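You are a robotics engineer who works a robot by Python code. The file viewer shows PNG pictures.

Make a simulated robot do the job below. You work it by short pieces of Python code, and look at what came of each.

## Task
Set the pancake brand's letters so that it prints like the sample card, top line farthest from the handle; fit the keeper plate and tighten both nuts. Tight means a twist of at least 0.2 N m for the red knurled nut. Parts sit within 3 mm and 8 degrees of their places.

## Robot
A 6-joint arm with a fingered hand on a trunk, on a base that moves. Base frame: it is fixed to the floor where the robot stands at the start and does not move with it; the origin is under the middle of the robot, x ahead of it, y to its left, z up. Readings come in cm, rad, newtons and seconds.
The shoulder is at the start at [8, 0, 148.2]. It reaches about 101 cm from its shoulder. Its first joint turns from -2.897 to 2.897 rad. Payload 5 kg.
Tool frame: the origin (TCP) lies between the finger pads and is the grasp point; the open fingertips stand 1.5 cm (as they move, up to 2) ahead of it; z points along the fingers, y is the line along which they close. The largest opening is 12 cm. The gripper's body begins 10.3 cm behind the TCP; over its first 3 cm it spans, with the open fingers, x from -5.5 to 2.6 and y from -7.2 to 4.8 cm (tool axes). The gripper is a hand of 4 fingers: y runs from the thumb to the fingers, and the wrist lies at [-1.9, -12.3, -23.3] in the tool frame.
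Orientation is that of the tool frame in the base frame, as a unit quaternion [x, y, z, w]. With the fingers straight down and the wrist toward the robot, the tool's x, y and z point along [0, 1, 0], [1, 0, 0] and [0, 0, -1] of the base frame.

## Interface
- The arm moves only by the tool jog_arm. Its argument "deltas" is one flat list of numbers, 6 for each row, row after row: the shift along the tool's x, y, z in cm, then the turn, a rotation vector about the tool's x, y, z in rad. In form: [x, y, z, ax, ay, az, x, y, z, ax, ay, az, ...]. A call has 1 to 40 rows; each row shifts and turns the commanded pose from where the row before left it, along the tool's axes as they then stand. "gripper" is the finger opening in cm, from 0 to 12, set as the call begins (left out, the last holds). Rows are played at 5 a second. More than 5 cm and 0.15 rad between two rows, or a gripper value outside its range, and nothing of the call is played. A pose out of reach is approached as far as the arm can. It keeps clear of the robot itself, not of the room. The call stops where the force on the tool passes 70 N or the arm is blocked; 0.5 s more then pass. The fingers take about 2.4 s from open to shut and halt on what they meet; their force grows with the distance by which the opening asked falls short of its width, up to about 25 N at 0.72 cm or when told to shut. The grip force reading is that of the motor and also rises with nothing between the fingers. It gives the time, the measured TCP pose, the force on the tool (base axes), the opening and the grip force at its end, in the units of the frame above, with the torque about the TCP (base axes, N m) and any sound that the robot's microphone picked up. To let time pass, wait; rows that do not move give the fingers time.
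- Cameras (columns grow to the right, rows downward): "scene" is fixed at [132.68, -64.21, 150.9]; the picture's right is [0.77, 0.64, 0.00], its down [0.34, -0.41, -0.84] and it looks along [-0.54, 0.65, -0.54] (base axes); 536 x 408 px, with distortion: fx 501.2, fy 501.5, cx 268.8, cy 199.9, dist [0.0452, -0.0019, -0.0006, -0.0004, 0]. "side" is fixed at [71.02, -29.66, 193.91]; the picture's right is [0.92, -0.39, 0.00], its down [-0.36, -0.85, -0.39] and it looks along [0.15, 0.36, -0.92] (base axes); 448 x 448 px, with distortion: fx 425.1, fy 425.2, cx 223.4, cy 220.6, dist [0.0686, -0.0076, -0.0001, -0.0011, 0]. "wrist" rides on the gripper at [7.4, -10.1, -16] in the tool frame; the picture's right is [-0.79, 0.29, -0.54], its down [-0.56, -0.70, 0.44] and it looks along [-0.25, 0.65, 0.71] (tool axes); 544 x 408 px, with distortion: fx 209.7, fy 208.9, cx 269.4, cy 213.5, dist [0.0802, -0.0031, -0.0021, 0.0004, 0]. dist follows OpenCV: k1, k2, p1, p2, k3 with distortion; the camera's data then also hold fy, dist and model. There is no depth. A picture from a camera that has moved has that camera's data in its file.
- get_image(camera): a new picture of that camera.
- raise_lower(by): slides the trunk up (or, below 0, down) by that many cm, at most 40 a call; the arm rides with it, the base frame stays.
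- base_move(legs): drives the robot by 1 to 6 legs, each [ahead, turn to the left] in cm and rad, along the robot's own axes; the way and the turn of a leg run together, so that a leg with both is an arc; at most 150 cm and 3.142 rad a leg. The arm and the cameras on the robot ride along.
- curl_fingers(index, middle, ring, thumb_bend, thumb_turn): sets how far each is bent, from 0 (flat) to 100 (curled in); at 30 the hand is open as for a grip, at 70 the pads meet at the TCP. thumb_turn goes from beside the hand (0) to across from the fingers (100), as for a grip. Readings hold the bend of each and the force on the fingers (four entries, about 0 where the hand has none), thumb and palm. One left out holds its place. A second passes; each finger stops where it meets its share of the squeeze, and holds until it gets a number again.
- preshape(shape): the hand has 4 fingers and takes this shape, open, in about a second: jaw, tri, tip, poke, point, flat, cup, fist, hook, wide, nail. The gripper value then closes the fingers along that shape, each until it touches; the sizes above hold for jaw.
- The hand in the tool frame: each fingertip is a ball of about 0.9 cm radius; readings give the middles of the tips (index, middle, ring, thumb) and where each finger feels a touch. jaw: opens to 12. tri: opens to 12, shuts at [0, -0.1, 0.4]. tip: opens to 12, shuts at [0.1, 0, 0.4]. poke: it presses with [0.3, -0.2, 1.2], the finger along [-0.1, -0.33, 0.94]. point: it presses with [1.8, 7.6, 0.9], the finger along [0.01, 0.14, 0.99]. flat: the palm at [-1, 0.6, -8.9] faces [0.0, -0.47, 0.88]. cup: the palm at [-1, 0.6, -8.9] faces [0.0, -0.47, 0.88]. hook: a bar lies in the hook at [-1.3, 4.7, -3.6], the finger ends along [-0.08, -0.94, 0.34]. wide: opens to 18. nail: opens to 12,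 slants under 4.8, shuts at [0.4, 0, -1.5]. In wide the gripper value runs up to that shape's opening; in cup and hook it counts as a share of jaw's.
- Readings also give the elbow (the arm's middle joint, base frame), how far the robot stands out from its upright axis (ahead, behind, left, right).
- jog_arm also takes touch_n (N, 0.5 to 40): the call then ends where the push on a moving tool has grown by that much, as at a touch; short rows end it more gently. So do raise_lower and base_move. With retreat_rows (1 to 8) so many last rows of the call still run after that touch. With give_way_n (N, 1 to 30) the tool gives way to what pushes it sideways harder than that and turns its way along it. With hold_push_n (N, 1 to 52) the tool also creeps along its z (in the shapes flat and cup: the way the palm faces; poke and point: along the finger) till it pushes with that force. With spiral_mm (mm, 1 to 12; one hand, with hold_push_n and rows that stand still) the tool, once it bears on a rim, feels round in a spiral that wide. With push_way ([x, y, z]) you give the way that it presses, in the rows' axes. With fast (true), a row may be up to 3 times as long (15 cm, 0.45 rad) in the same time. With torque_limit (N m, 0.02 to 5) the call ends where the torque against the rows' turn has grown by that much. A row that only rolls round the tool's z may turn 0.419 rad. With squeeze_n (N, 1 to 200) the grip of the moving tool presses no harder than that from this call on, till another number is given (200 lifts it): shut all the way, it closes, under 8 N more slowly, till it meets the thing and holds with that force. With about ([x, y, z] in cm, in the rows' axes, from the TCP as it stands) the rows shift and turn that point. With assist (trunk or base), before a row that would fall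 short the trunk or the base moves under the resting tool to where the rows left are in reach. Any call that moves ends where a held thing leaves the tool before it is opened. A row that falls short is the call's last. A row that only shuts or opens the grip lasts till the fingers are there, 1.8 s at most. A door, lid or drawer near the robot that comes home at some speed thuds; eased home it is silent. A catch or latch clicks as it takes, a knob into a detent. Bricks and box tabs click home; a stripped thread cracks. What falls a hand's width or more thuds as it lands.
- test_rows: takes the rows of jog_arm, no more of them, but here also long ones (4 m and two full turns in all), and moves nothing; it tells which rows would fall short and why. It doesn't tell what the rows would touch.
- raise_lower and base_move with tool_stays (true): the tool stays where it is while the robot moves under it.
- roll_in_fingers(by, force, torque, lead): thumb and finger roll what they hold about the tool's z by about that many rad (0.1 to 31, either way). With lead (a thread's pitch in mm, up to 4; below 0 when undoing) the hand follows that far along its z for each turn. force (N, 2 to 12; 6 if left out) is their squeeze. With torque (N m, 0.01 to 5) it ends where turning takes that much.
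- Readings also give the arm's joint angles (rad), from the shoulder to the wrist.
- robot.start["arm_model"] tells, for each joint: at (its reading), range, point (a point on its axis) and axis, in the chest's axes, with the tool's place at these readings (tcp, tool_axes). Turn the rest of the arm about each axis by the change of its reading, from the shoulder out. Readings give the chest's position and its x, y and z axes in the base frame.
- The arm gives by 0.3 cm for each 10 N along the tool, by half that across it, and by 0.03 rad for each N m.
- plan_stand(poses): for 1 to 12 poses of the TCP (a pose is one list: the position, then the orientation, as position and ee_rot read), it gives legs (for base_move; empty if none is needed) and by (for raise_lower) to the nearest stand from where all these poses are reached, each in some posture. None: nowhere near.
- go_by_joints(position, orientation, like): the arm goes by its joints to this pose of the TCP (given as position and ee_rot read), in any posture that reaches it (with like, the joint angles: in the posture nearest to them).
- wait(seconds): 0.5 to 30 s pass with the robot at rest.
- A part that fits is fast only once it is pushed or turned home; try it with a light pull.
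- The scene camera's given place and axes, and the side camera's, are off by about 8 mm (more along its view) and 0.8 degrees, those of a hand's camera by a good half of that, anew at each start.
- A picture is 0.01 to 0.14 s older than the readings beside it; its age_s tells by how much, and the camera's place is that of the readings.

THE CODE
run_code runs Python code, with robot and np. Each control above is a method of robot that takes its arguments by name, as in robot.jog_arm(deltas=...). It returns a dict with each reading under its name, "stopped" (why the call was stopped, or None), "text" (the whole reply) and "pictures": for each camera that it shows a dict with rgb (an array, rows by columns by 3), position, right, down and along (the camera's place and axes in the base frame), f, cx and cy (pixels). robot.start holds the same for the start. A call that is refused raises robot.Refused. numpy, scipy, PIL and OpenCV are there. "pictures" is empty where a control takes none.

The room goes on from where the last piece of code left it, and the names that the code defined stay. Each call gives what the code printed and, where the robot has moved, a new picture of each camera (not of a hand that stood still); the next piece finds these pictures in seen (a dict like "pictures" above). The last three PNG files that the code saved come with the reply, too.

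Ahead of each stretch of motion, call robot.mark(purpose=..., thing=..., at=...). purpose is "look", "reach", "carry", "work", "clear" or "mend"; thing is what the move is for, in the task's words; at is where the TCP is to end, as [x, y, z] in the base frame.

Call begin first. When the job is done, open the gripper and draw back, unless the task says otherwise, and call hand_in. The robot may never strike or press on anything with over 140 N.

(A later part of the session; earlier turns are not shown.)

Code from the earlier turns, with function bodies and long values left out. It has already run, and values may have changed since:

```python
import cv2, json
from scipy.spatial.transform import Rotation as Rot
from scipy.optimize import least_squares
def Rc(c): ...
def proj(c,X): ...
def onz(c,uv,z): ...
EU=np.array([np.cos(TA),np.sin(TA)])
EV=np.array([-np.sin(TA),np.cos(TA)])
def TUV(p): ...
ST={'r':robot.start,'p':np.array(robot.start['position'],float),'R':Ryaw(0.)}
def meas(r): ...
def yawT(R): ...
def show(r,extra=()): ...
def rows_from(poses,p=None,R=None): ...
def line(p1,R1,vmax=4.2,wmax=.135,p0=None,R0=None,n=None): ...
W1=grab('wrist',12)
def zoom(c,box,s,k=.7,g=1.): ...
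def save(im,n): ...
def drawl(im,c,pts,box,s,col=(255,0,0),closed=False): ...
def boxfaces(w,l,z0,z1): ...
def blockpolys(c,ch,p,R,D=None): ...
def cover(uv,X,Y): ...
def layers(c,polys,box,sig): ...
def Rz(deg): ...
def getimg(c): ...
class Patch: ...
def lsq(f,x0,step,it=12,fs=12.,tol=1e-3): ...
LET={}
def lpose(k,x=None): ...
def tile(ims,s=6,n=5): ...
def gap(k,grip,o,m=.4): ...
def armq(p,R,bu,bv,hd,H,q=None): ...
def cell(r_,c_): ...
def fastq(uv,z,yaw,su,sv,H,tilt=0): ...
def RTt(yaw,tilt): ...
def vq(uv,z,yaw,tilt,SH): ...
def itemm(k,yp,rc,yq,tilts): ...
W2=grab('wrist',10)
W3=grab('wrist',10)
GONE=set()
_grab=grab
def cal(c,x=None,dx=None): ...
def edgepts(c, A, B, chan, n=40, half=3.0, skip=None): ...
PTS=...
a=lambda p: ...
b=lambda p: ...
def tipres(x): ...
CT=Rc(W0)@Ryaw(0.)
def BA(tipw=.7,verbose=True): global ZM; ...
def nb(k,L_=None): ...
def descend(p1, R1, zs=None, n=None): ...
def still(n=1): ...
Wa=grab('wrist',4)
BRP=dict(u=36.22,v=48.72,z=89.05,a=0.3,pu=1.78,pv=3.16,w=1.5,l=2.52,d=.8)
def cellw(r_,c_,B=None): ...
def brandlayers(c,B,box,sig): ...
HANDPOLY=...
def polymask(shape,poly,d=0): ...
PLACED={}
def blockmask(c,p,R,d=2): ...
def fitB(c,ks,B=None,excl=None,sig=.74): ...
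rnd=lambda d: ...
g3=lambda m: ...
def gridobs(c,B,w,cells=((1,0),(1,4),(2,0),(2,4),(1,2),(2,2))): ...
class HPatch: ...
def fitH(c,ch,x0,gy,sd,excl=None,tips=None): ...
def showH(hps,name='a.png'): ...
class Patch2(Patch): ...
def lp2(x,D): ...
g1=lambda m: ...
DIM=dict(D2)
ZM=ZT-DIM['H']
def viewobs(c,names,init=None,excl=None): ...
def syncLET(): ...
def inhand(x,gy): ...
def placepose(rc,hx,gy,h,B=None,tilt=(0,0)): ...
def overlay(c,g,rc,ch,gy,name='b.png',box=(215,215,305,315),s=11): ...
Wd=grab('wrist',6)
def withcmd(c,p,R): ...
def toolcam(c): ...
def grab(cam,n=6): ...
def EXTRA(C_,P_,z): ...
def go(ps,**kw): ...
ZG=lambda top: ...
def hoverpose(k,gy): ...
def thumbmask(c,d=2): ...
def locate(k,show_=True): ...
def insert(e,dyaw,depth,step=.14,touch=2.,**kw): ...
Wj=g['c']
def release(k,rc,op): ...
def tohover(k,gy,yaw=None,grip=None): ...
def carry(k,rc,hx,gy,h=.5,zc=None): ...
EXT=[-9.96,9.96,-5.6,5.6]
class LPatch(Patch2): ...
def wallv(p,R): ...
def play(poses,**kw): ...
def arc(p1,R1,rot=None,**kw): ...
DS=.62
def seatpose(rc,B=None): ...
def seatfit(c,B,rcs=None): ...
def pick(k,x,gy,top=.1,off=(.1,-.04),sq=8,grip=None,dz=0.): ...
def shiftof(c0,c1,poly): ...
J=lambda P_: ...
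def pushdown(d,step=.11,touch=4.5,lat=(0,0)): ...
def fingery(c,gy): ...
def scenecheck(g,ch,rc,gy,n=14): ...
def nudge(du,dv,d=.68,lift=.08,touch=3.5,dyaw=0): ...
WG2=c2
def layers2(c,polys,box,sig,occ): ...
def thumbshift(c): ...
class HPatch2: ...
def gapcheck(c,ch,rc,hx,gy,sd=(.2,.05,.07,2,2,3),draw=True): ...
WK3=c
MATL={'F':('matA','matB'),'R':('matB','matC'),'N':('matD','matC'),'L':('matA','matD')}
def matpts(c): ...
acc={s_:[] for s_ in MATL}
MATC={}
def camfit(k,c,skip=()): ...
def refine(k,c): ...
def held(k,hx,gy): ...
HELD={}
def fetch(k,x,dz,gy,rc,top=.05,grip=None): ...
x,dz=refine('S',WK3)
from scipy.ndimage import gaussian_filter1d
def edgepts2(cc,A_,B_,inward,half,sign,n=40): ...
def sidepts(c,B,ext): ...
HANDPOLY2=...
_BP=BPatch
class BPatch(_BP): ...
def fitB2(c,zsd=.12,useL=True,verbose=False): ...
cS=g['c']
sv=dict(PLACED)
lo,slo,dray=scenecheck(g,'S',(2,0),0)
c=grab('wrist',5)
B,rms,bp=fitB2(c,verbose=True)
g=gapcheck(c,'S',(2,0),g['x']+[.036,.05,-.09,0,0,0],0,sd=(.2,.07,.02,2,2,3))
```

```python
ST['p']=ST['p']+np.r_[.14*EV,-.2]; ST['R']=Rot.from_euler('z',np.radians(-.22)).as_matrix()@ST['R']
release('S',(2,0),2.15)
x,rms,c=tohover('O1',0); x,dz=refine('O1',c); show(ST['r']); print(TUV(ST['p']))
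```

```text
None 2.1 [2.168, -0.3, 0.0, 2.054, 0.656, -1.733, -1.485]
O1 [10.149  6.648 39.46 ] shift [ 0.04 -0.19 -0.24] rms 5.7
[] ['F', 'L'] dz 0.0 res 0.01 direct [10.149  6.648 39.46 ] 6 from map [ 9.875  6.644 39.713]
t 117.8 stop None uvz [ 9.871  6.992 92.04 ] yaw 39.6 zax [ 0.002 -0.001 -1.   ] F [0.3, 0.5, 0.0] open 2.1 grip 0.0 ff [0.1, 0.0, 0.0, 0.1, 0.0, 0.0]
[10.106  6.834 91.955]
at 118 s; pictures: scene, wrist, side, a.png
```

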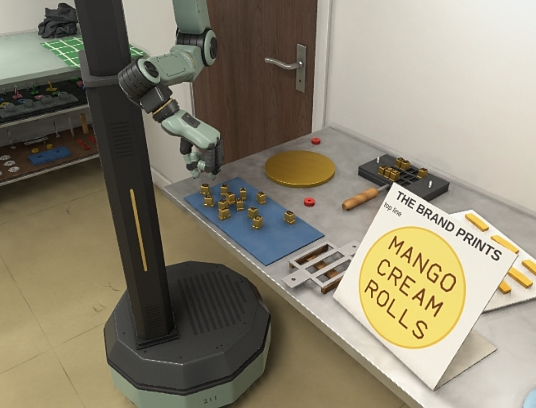

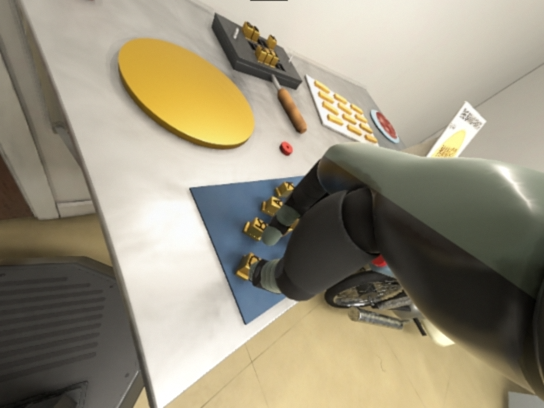

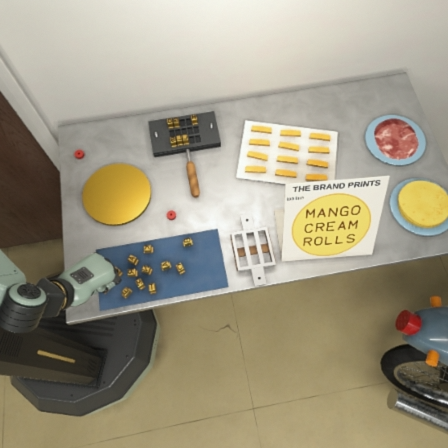

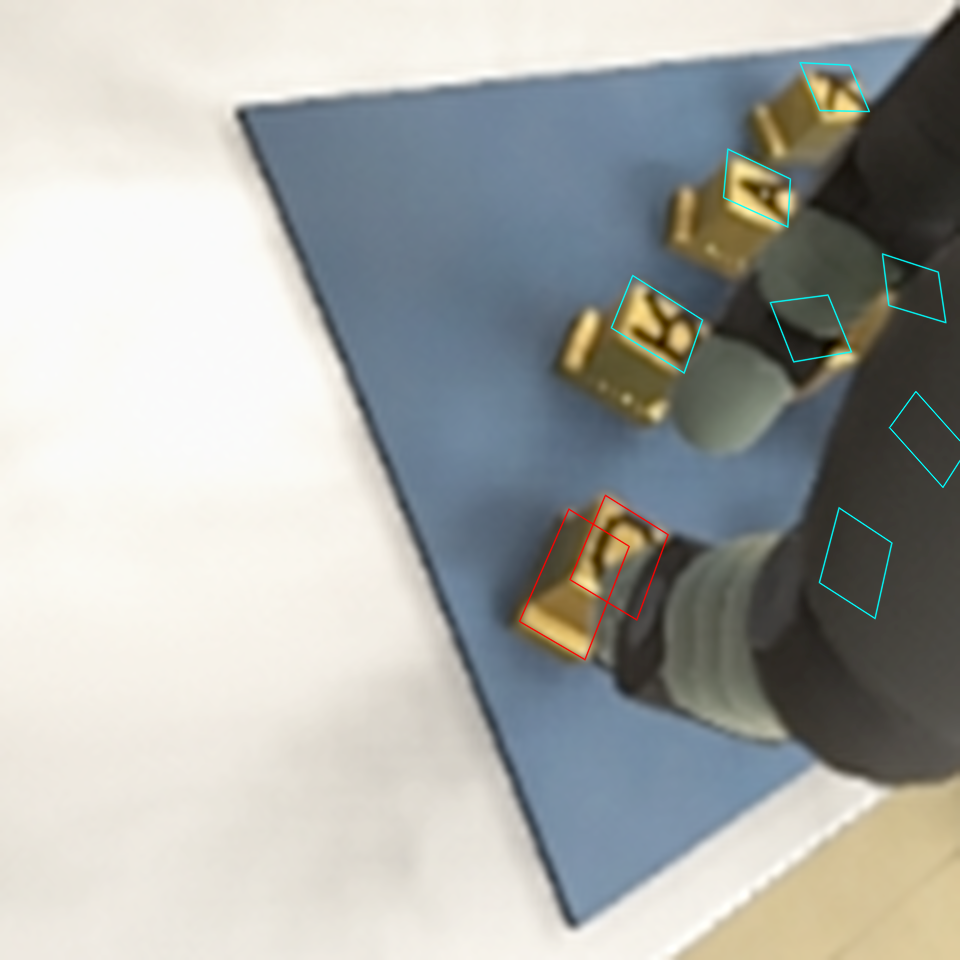

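```python
del MATC['L']
def fetch(k,x,dz,gy,rc,top=.05,grip=None):
    hx=pick(k,x,gy,top=top,dz=dz,grip=grip); t0=ST['r']['touch']; hx=held(k,hx,gy)
    c=carry(k,rc,hx,gy); t1=ST['r']['touch']; ym=np.mean([t[i][1] for t in(t0,t1) for i in(0,3)]); print('touch mid y',round(ym,3)); hx[1]=.5*hx[1]+.5*ym
    g=gapcheck(c,k[0],rc,hx,gy,sd=(.2,.07,.05,2,2,3)); showH([(g['hp'],g['x'])]); fitB2(c,verbose=True); g['sc']=scenecheck(g,k[0],rc,gy); return g
g=fetch('O1',x,-.04,0,(2,3))
```

```text
z read-cmd 0.1 open 1.57 ff [7.1, 0.1, 0.0, 0.0, 7.1, 0.1] tips [0.25, 1.46, 0.5] [0.03, -1.67, 0.3] touch [[0.24, 0.95, 0.45], None, None, [-0.03, -0.92, 0.33]] None
planned z 0.45 seen z 0.41 map shift [-1813.27     -0.153]
held [ 0.127 -0.049  0.44  -0.228  0.863 -1.709] 9.4
stop None open 1.57 ff [6.8, 0.0, 0.1, 0.0, 6.9, 0.0] tips [0.25, 1.46, 0.5] [0.03, -1.67, 0.3] touch [[0.23, 0.88, 0.5], None, None, [0.04, -0.87, 0.33]]
touch mid y 0.01
brand [np.float64(36.661), np.float64(49.261), np.float64(88.74), np.float64(0.317)] 6.1 | hand [ 0.122 -0.109  0.461  3.166  3.917 -2.776] 4.6 | foot-pocket [-0.314 -0.091  0.52 ] rot [-3.1  3.9  1.6]
   edges {'L': (40, 0.002), 'N': (36, -0.002), 'F': (14, 0.004)} letters {(0, 0): [-0.03, 0.04], (2, 2): [-0.05, 0.07], (2, 1): [0.0, 0.09], (0, 1): [0.02, 0.03], (2, 0): [-0.02, -0.02]}
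scene: shift px [-0.222 -0.044] lower by 0.277 +- 0.162 sig 1.19 rms 8.2 -> e [-0.208  0.063  0.243]
at 125 s; pictures: scene, wrist, side, b.png, a.png, c.png
```

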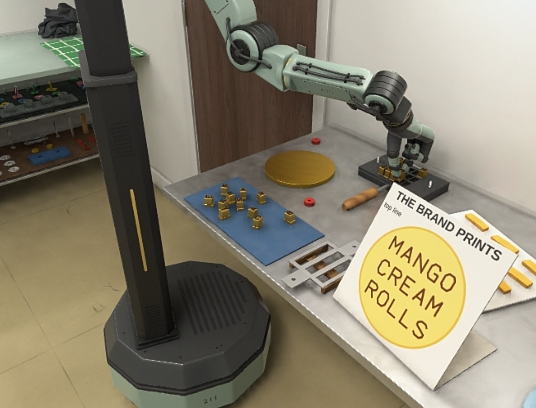

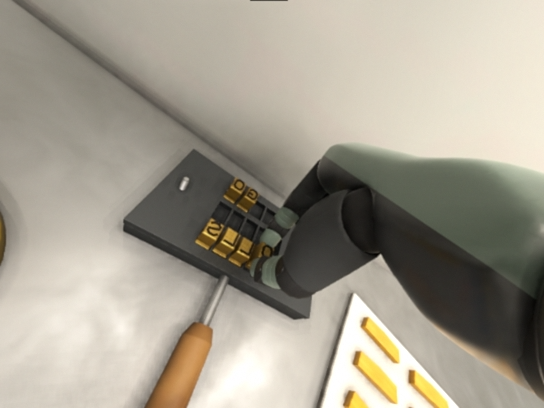

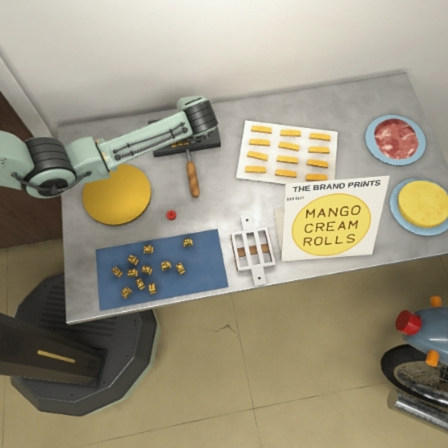

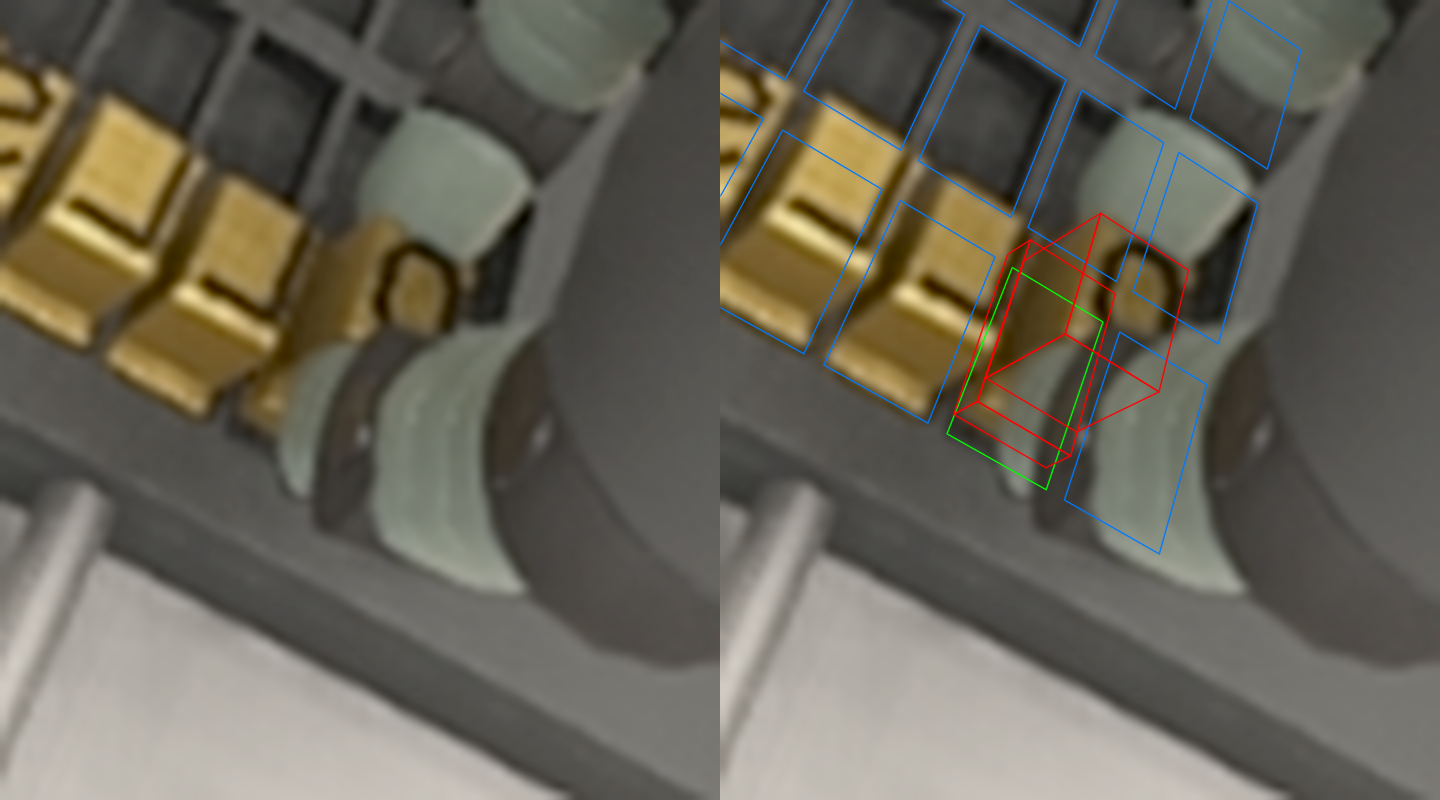

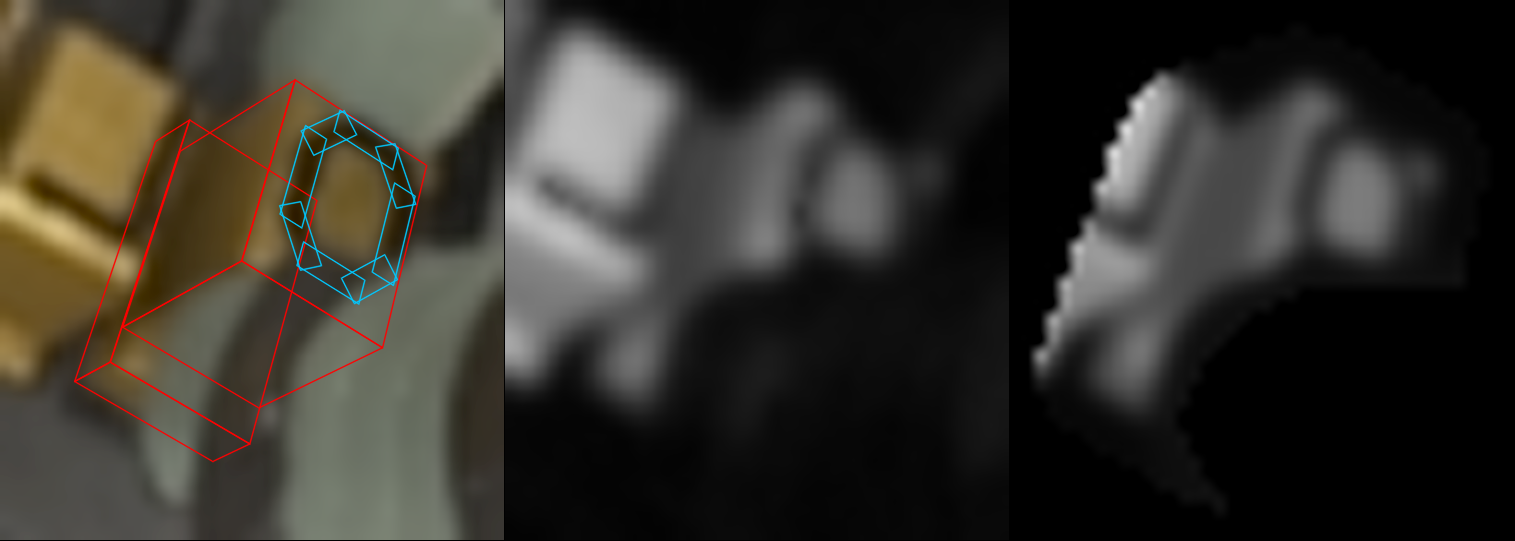

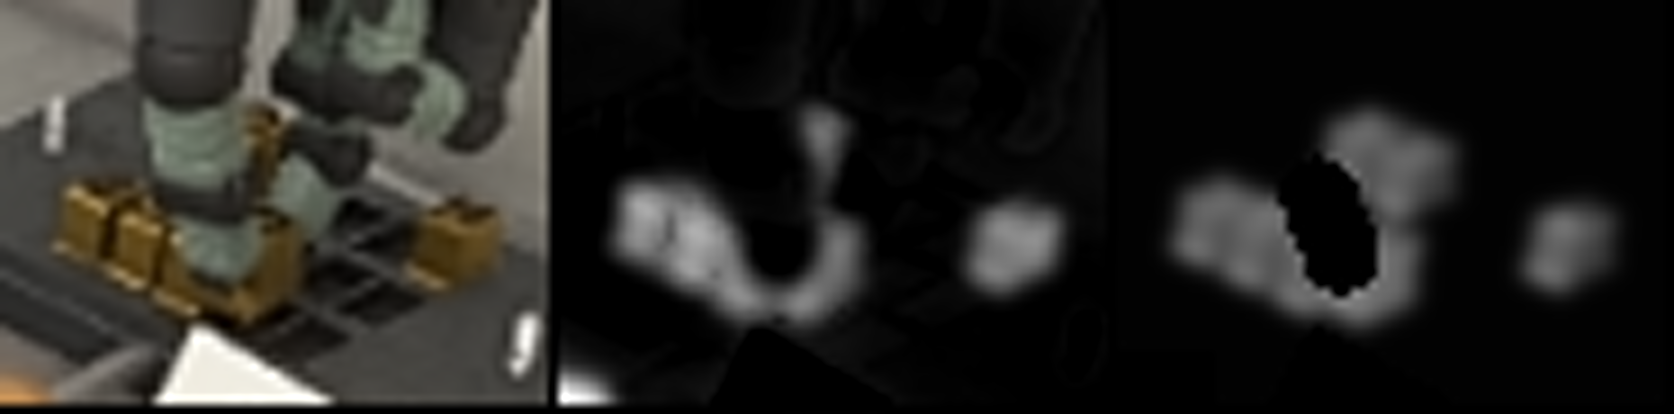

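```python
def scenecheck(g,ch,rc,gy,n=14):
    Cx=grab('scene',n); cs=cal(Cx); B0=dict(BRP); Rb=Rz(90+B0['a']); c=g['c']; cc=cal(c)
    fw=cellw(*rc,g['B'])+Rb@g['e']; d=fw-cc['position']; d=d/abs(d[2]); f0=cellw(*rc,B0)+Rb@g['e']; Rh=Rb@Rot.from_rotvec(np.radians(g['er'])).as_matrix()
    ptool=ST['p']+(cellw(*rc,B0)-cellw(*rc,g['B'])); Rt=ST['R']; Dseat={**DIM,'H':DIM['H']-DS,'hf':.001}
    box=(372,148,436,190); x0,y0,x1,y1=box
    im=Cx['avg'][y0:y1,x0:x1]; cim=im[...,0]-1.08*im[...,2]; m=~polymask((408,536),[(393.5,183),(522,256),(434,392),(331,298)],1)[y0:y1,x0:x1]; Y,X=np.mgrid[y0:y1,x0:x1]; m&=~((X<383)&(Y>184))
    nn=.18*(gy!=0); hb=blockmask(cs,f0,Rh,1)[y0:y1,x0:x1]
    for a_,b_,r_ in(((0,-1.7+nn,.3),(0,-3.3,-1.9),.85),((0,-3.3,-1.9),(0,-4.5,-7),1.3),((.15,1.5-nn,.5),(.15,2.9,-1.5),.78),((.15,2.9,-1.5),(.3,4.6,-4.),1.1),((-1.3,2,-3.6),(-1.3,4.5,-3.6),1.2),((-3.5,2,-4),(-3.5,4.5,-4),1.2)):
        A_,B_=ptool+Rt@a_,ptool+Rt@b_; front=np.linalg.norm((A_-cs['position'])[:2])<np.linalg.norm((ptool-cs['position'])[:2])+.3
        for t in np.linspace(0,1,10):
            q=proj(cs,A_+(B_-A_)*t)[0]; mm=np.hypot(X-q[0],Y-q[1])<r_*3.9+1.2; m&=~(mm if front else mm&~hb)
    def model(x,img=False):
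        c2=dict(cs); c2['cx']=cs['cx']+x[0]; c2['cy']=cs['cy']+x[1]
        bl=[(PLACED[o],cellw(*o),Rb,0,Dseat) for o in PLACED]+[(ch,f0+d*x[2],Rh,20,DIM)]; bl.sort(key=lambda b_:-np.linalg.norm(b_[1][:2]-cs['position'][:2]))
        po=[(k+of,f) for h_,p,R,of,D in bl for k,f in blockpolys(c2,h_,p,R,D)]
        L,bg=layers(c2,po,box,1.24); A=np.stack(list(L.values())+[bg],-1); Am=A[m].astype(float); pri=np.array([20 if k%20==10 else 65 for k in L]+[0.])
        co=np.linalg.solve(Am.T@Am+1.*np.eye(A.shape[-1]),Am.T@cim[m]+1.*pri)
        return A@co if img else np.r_[Am@co-cim[m],np.repeat((x[:2]-[0,-.11])/.08*3,12)]
    x,rms,Hs=lsq(model,[0,-.1,0],[.05,.05,.02],tol=1e-4,it=20); sd=np.sqrt(np.diag(np.linalg.inv(Hs)))*max(rms,3)*3.5
    print('scene: shift px',x[:2],'lower by',round(x[2],3),'+-',round(sd[2],3),'rms',round(rms,1),'-> e',g['e']+Rb.T@d*x[2])
    save(tile([im,g1(cim*2.4),g1(model(x,True)*m*2.4)],8,3),'c.png'); return x[2],sd[2],Rb.T@d
g=gapcheck(g['c'],'O',(2,3),[.1,-.02,.53,1.5,.5,-2],0,sd=(.2,.1,.03,1.2,.4,2)); lo,slo,dray=scenecheck(g,'O',(2,3),0); showH([(g['hp'],g['x'])])
```

```text
brand [np.float64(36.661), np.float64(49.261), np.float64(88.74), np.float64(0.317)] 6.1 | hand [ 0.071 -0.048  0.529  2.481  1.07  -0.578] 4.7 | foot-pocket [-0.173 -0.008  0.448] rot [-2.5  1.1 -0.6]
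scene: shift px [-0.096 -0.074] lower by 0.174 +- 0.115 rms 5.5 -> e [-0.106  0.089  0.274]
at 125 s; pictures: b.png, c.png, a.png
```

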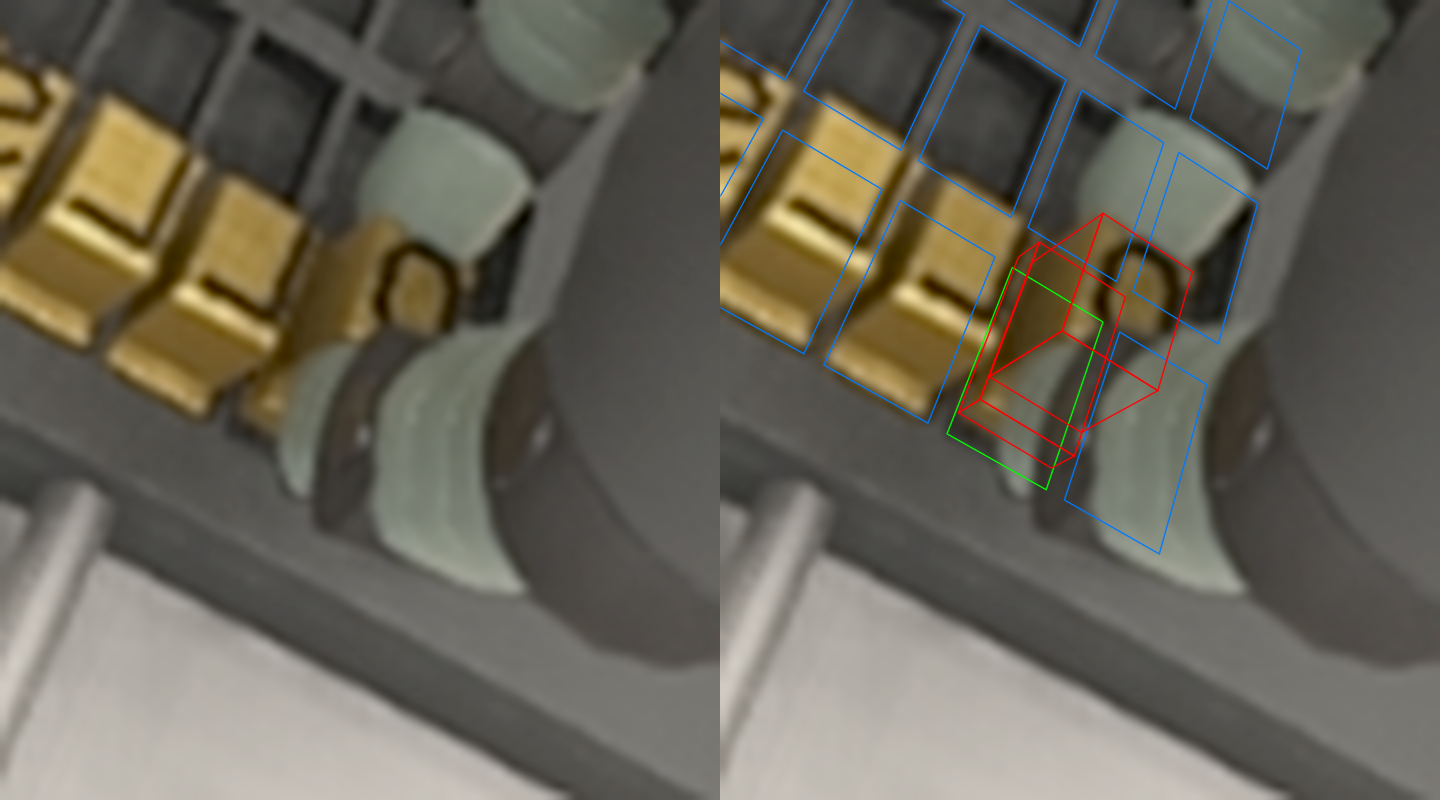

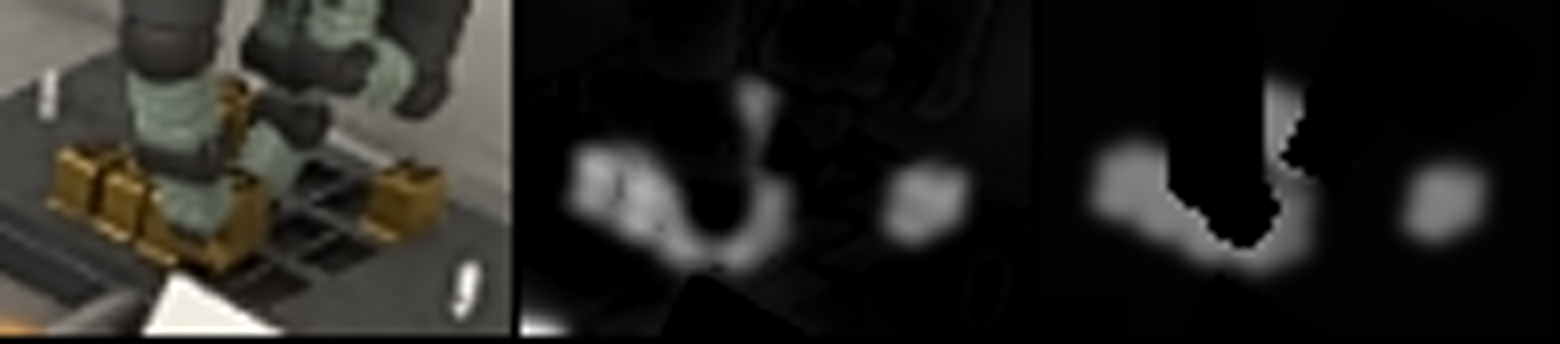

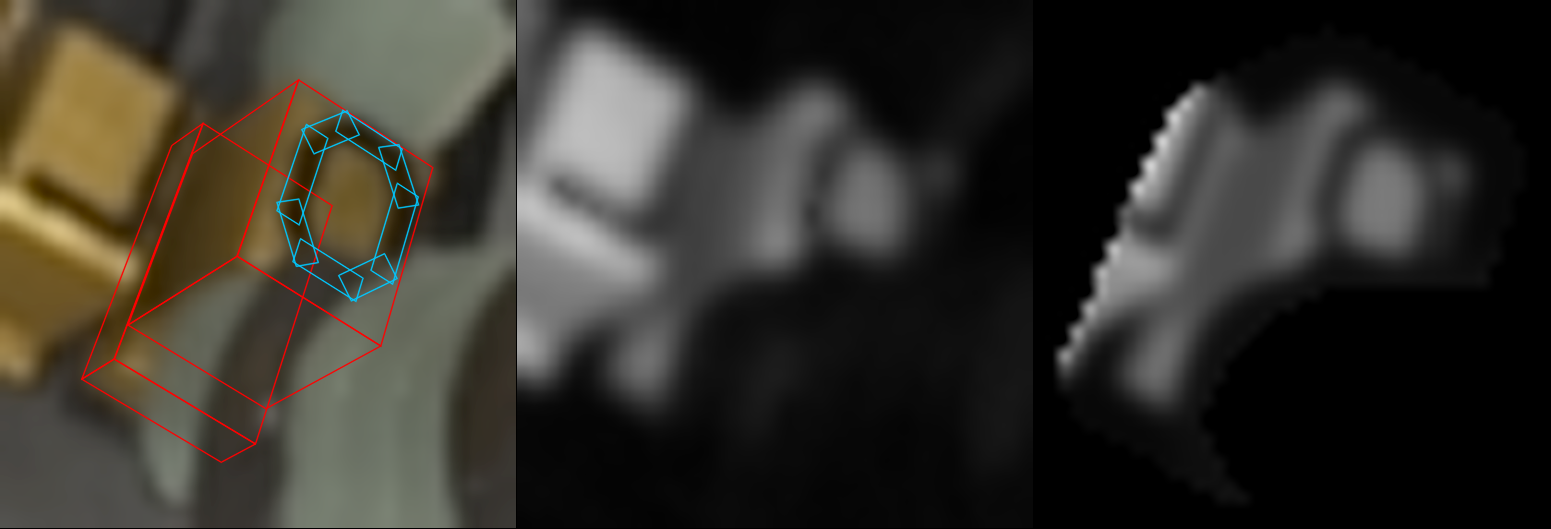

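```python
r=insert(g['e']+dray*.07,0,.7,touch=3.5)
c=grab('wrist',5); g=gapcheck(c,'O',(2,3),g['x']+[-.028,.04,.07,0,0,0],0,sd=(.2,.07,.02,1.2,.5,2))
```

```text
9 rows; None | below rim ~ read 0.51 cmd 0.7 F [-0.4, 0.7, -0.3] ff [7.3, 0.0, 0.0, 0.0, 6.9, 0.0]
brand [np.float64(36.555), np.float64(49.284), np.float64(88.712), np.float64(0.364)] 6.3 | hand [ 0.034  0.003  0.595  3.719  1.369 -2.027] 4.3 | foot-pocket [ 0.105 -0.054 -0.666] rot [-3.7  1.4  0.8]
at 127 s; pictures: scene, wrist, side, b.png
```

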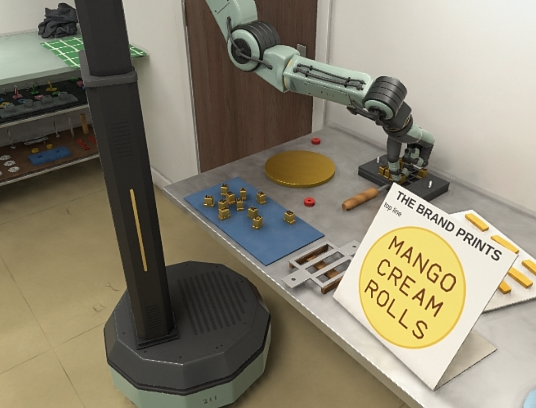

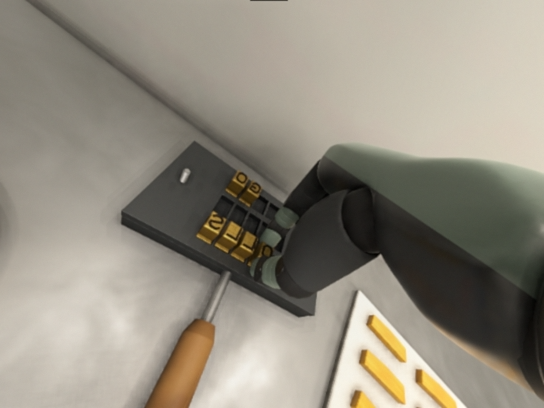

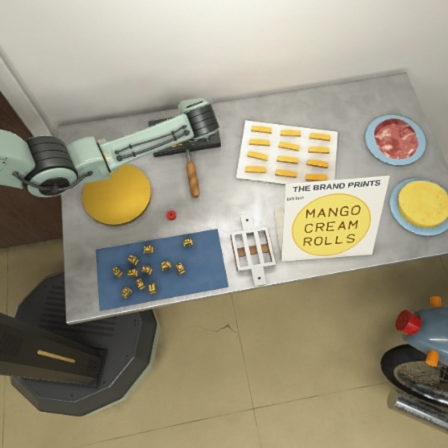

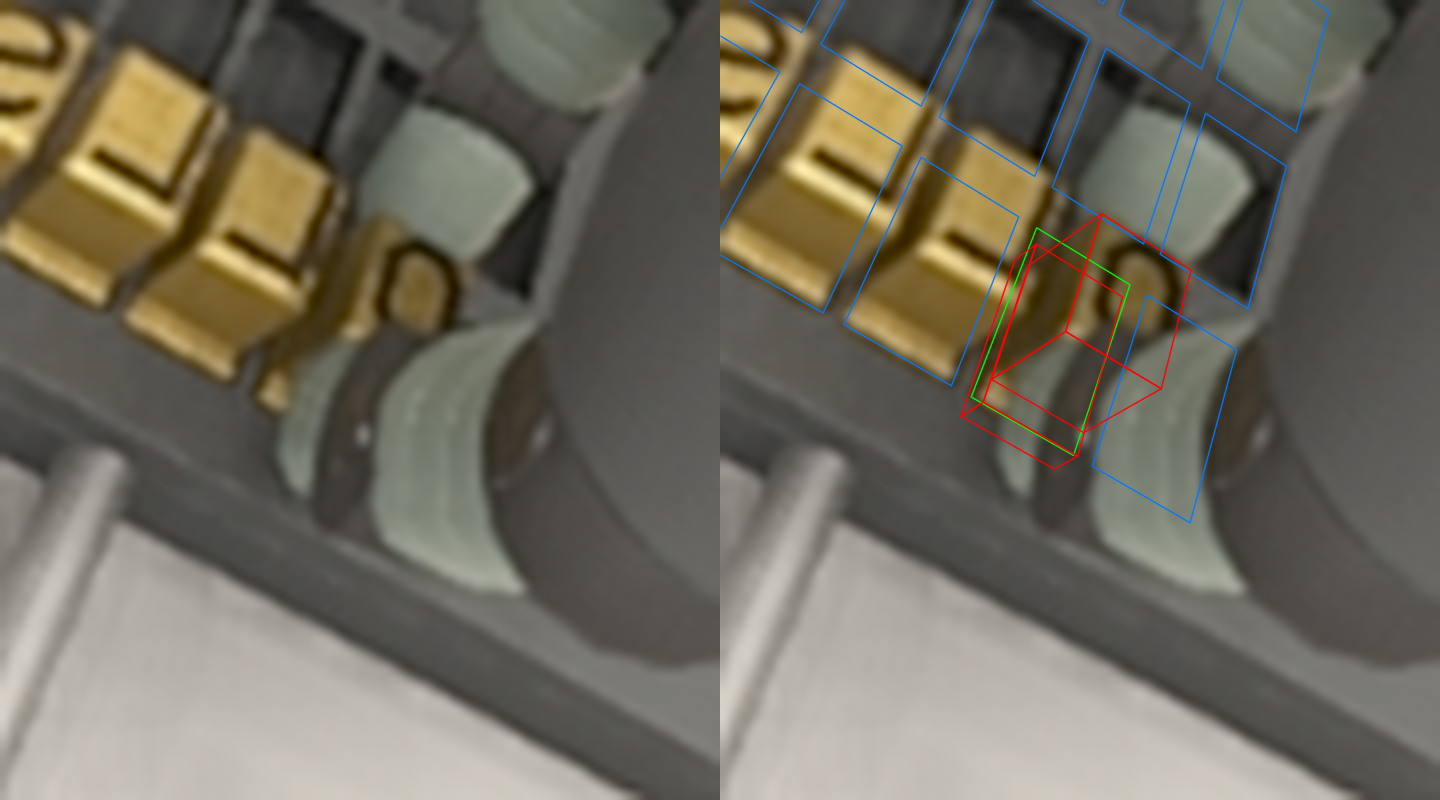

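```python
release('O1',(2,3),2.15)
x,rms,c=tohover('R3',0); x,dz=refine('R3',c); show(ST['r']); print(TUV(ST['p']))
```

```text
None 2.23 [1.234, -0.518, 0.0, 2.19, -0.506, -1.25, 0.923]
R3 [ 13.311  10.628 312.592] shift [0.11 0.08 0.79] rms 8.2
['R4', 'A5', 'N', 'K', 'T', 'A11'] ['F', 'R', 'N', 'L'] dz 0.188 res 0.28 direct [ 13.292  10.748 312.592] 8 from map [ 13.152  10.921 311.922]
t 132.9 stop None uvz [13.037 10.542 92.17 ] yaw -48.1 zax [ 0.005 -0.005 -1.   ] F [0.4, 1.1, -0.3] open 2.23 grip 0.1 ff [0.0, 0.0, 0.0, 0.1, 0.0, 0.0]
[13.198 10.548 91.955]
at 133 s; pictures: scene, wrist, side, a.png
```

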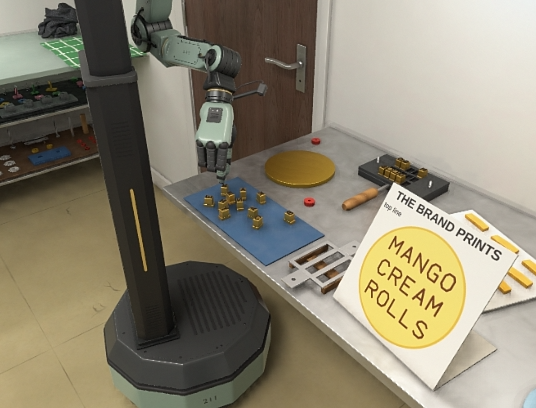

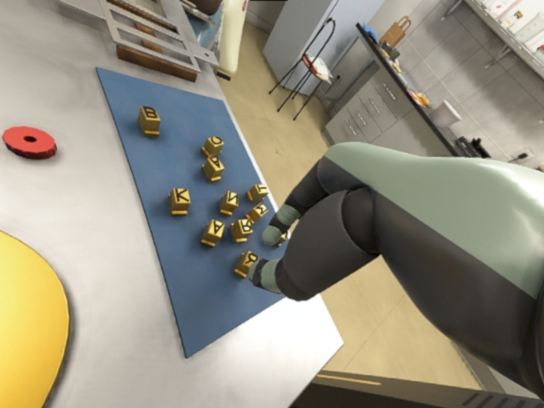

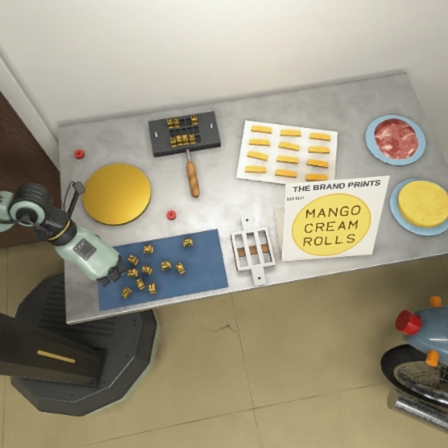

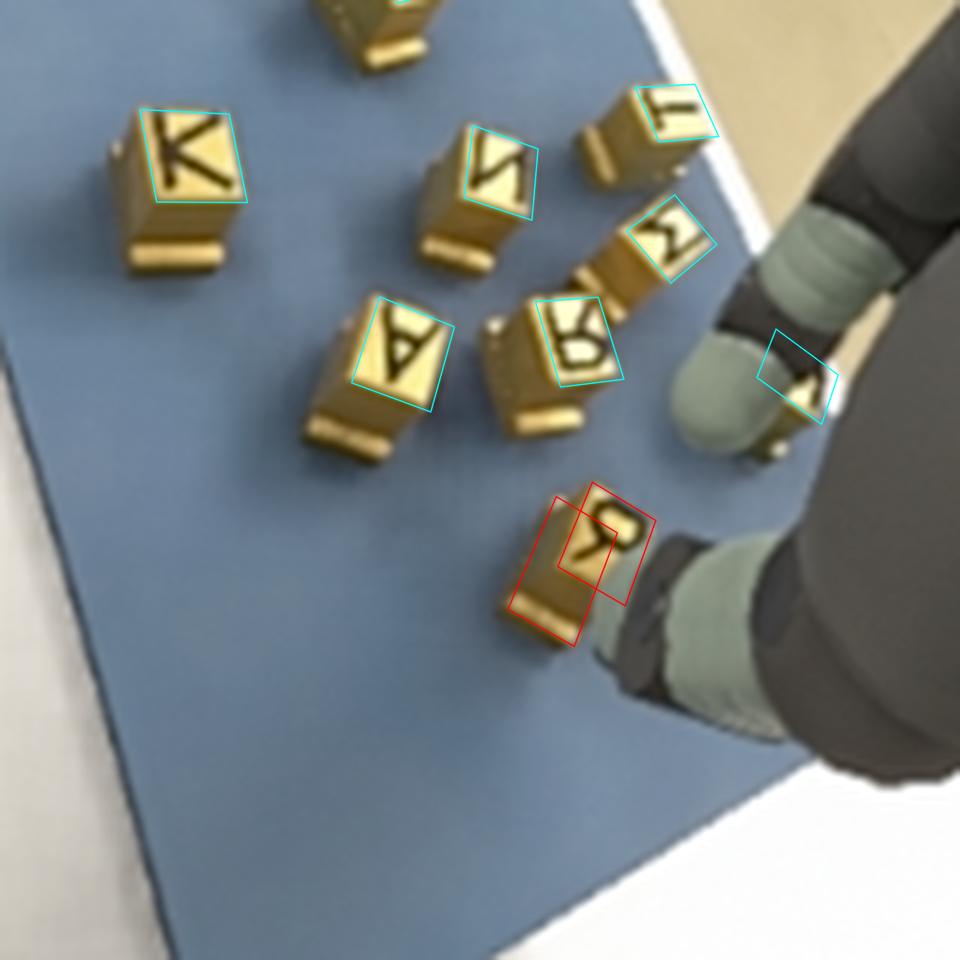

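```python
def grab(cam,n=6):
    p=_grab(cam,n); p['cam']=cam; p['st']=ST['r']
    if cam=='wrist':
        Rr=Rc(p).T@CT; Rm=Rot.from_matrix([Rr,meas(ST['r'])[1],ST['R']]).mean(weights=[1,1,.4]).as_matrix()
        dyaw=np.radians(yawT(ST['R'])-yawT(Rm)); withcmd(p,ST['p'],Rot.from_euler('z',dyaw*.5).as_matrix()@Rm); p['STR']=ST['R']
    return p
c=grab('wrist',6); print(np.degrees(Rot.from_matrix(c['cmd'][1]@ST['R'].T).as_rotvec()), c['rep']['position']-c['position'])
x,dz=refine('R3',c)
MATC_=dict(MATC); MATC.clear(); refine('R3',c); MATC.update(MATC_)
```

```text
[-0.218 -0.312  0.048] [-0.299 -0.02   0.245]
['R4', 'A5', 'N', 'K', 'T', 'A11'] ['F', 'R', 'N', 'L'] dz 0.305 res 0.27 direct [ 13.3    10.815 312.508] 8 from map [ 13.134  10.94  311.907]
['R4', 'A5', 'N', 'K', 'T', 'A11'] ['F', 'R', 'N', 'L'] dz -0.092 res 0.05 direct [ 13.342  10.56  312.508] 8 from map [ 13.335  10.54  311.757]
at 133 s; pictures: none, as the robot has not moved
```

```python
MATC.clear()
def camfit(k,c,skip=()):
    cc=cal(c); ex=thumbmask(c)|polymask((408,544),HANDPOLY[4:-4],2); names=[]; exd=cv2.dilate(ex.astype(np.uint8),np.ones((17,17),np.uint8))
    for o in LET:
        if o in GONE or o==k or (lpose(o)[0]-cc['position'])@cc['along']<7: continue
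        uv=proj(cc,lpose(o)[0]+[0,0,1.5])[0]
        if 25<uv[0]<520 and 25<uv[1]<385 and not exd[int(uv[1]),int(uv[0])]: names.append(o)
    names=sorted(names,key=lambda o:np.linalg.norm(LET[o][:2]-LET[k][:2]))[:8]; V=viewobs(cc,names,LET,ex); ctr=LET[k][:2]
    rd=(c['position']-c['rep']['position']+ST['p']-meas(c['st'])[0])/2; rd=np.r_[rd[:2]@EU,rd[:2]@EV,rd[2]]*.75
    def f(x):
        a_=-x[3]/50; Rr=np.array([[np.cos(a_),-np.sin(a_)],[np.sin(a_),np.cos(a_)]]); tf=lambda P_:(TUV(P_)[:,:2]-x[:2]-ctr)@Rr.T+ctr
        return np.concatenate([tf(onz(cc,v[2],ZM+x[2]+DIM['H']*.8))[0]-LET[o][:2] for o,v in V.items()]+[(x[:3]-rd)*[.15,.15,.35],[x[3]*.15]])
    s=least_squares(f,np.zeros(4),loss='soft_l1',f_scale=.03); return s,V,{},ex
def fetch(k,x,dz,gy,rc,top=.05,grip=None):
    hx=pick(k,x,gy,top=top,dz=dz,grip=grip); t0=ST['r']['touch']; hx=held(k,hx,gy)
    c=carry(k,rc,hx,gy); t1=ST['r']['touch']; ym=np.mean([t[i][1] for t in(t0,t1) for i in(0,3)]); print('touch mid y',round(ym,3)); hx[1]=.5*hx[1]+.5*ym; hx[3:5]=1.6,.4
    g=gapcheck(c,k[0],rc,hx,gy,sd=(.2,.08,.04,1.3,.5,2)); showH([(g['hp'],g['x'])]); fitB2(c,verbose=True); g['sc']=scenecheck(g,k[0],rc,gy); return g
x,dz=refine('R3',c)
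g=fetch('R3',x,dz,0,(2,4))
```

```text
['R4', 'A5', 'N', 'K', 'T', 'A11', 'C', 'B'] [] dz -0.186 res 0.08 direct [ 13.353  10.5   312.508] 8 from map [ 13.375  10.487 311.729]
z read-cmd 0.16 open 1.59 ff [6.2, 0.0, 0.0, 0.0, 6.2, 0.1] tips [0.19, 1.46, 0.49] [0.0, -1.68, 0.32] touch [[0.25, 0.93, 0.47], None, None, [0.02, -0.94, 0.37]] None
planned z 0.45 seen z 0.36 map shift [ 0.136 -0.094]
held [ 0.041  0.005  0.407  0.016  0.523 -2.81 ] 11.6
stop None open 1.56 ff [6.8, 0.0, 0.0, 0.1, 6.8, 0.0] tips [0.19, 1.46, 0.49] [0.0, -1.68, 0.32] touch [[0.23, 0.79, 0.51], None, None, [0.09, -0.88, 0.25]]
touch mid y -0.025
brand [np.float64(36.485), np.float64(49.239), np.float64(88.761), np.float64(0.472)] 6.6 | hand [ 0.097 -0.077  0.422  2.206  2.062 -3.658] 5.5 | foot-pocket [-0.154 -0.068  0.501] rot [-2.3  2.1  1.4]
   edges {'L': (40, 0.002), 'N': (31, 0.001), 'F': (16, 0.006)} letters {(0, 0): [-0.04, 0.04], (2, 2): [-0.03, 0.08], (2, 1): [0.01, 0.09], (0, 1): [0.02, 0.01], (2, 0): [-0.02, -0.02], (2, 3): [0.05, 0.02]}
scene: shift px [-0.075 -0.066] lower by 0.053 +- 0.067 rms 3.9 -> e [-0.133 -0.039  0.448]
at 141 s; pictures: scene, wrist, side, b.png, a.png, c.png
```

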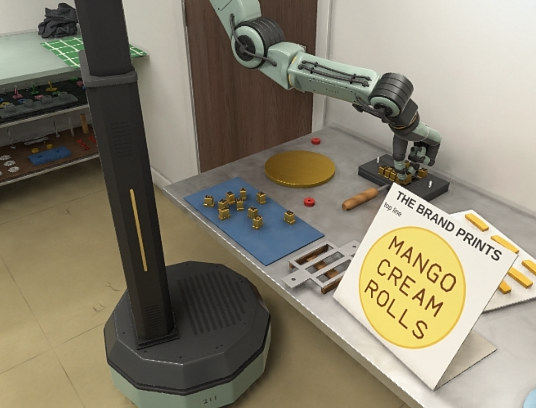

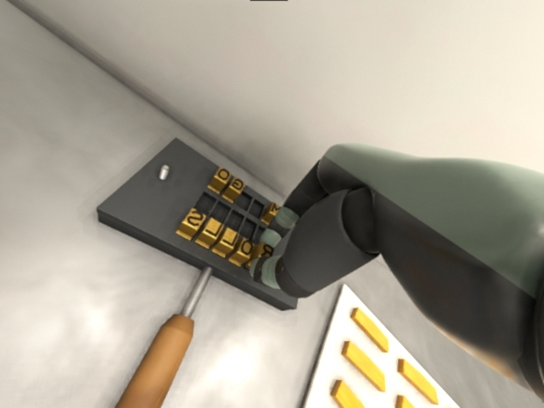

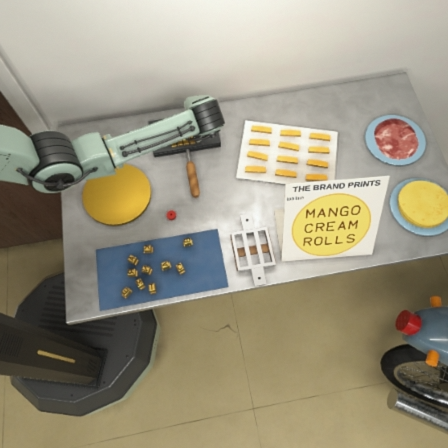

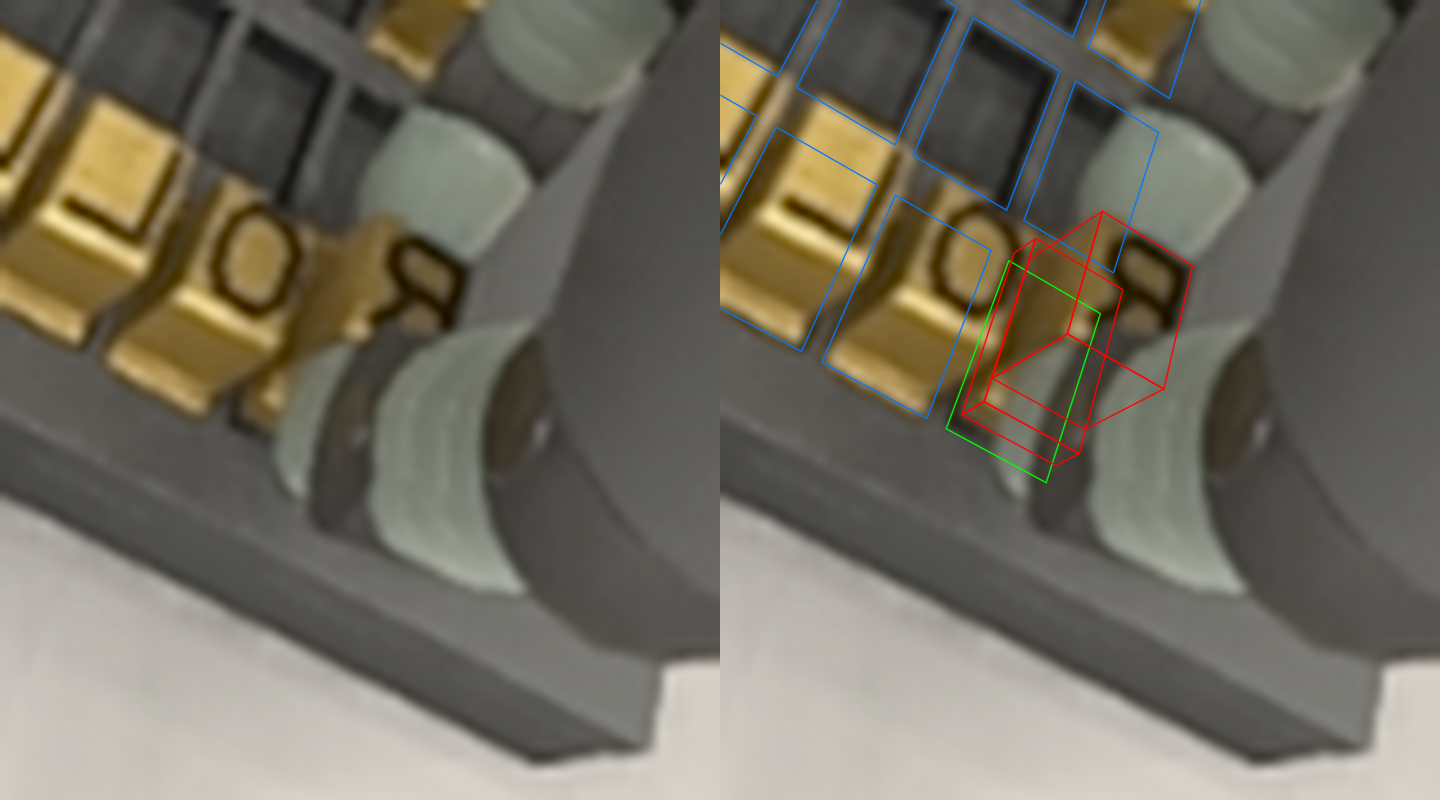

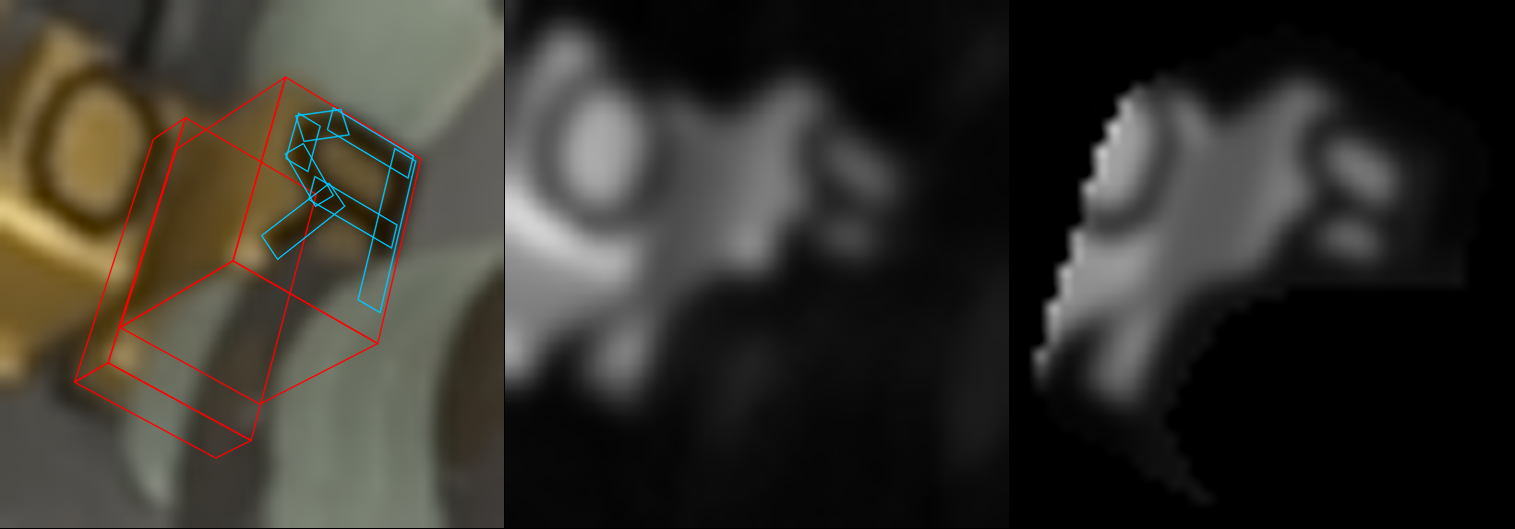

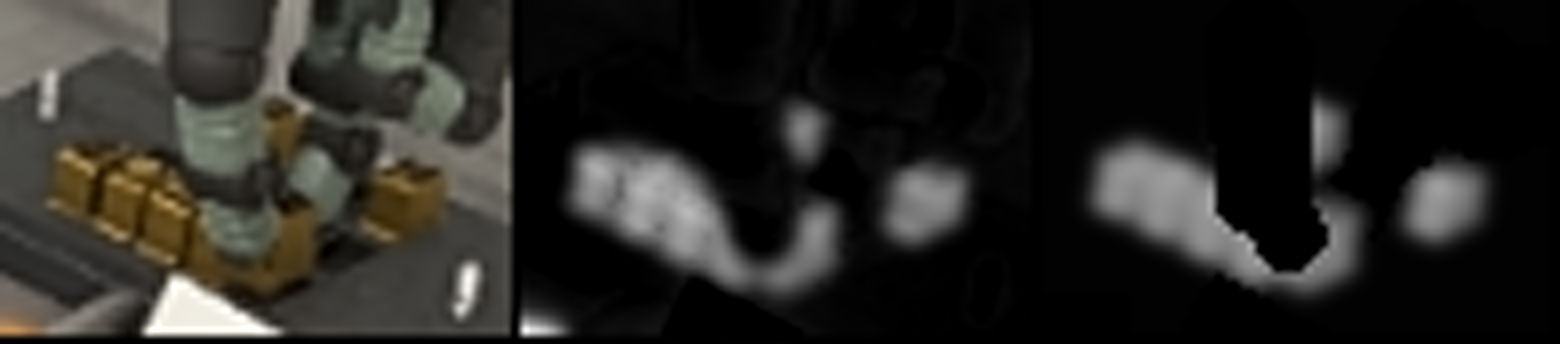

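```python
r=insert([-.095,-.045,.46],.7,.68,touch=3.5)
c=grab('wrist',5); g=gapcheck(c,'R',(2,4),g['x']+[-.016,.02,.04,0,-1,0],0,sd=(.2,.07,.02,1.2,.5,2))
```

```text
9 rows; None | below rim ~ read 0.55 cmd 0.68 F [0.9, 0.1, 0.2] ff [7.0, 0.1, 0.0, 0.0, 6.6, 0.1]
brand [np.float64(36.535), np.float64(49.274), np.float64(88.721), np.float64(0.298)] 6.8 | hand [ 0.044 -0.016  0.463  3.417  0.658 -3.652] 5.3 | foot-pocket [-0.001 -0.026 -0.64 ] rot [-3.6  0.8  0.9]
at 143 s; pictures: scene, wrist, side, b.png
```

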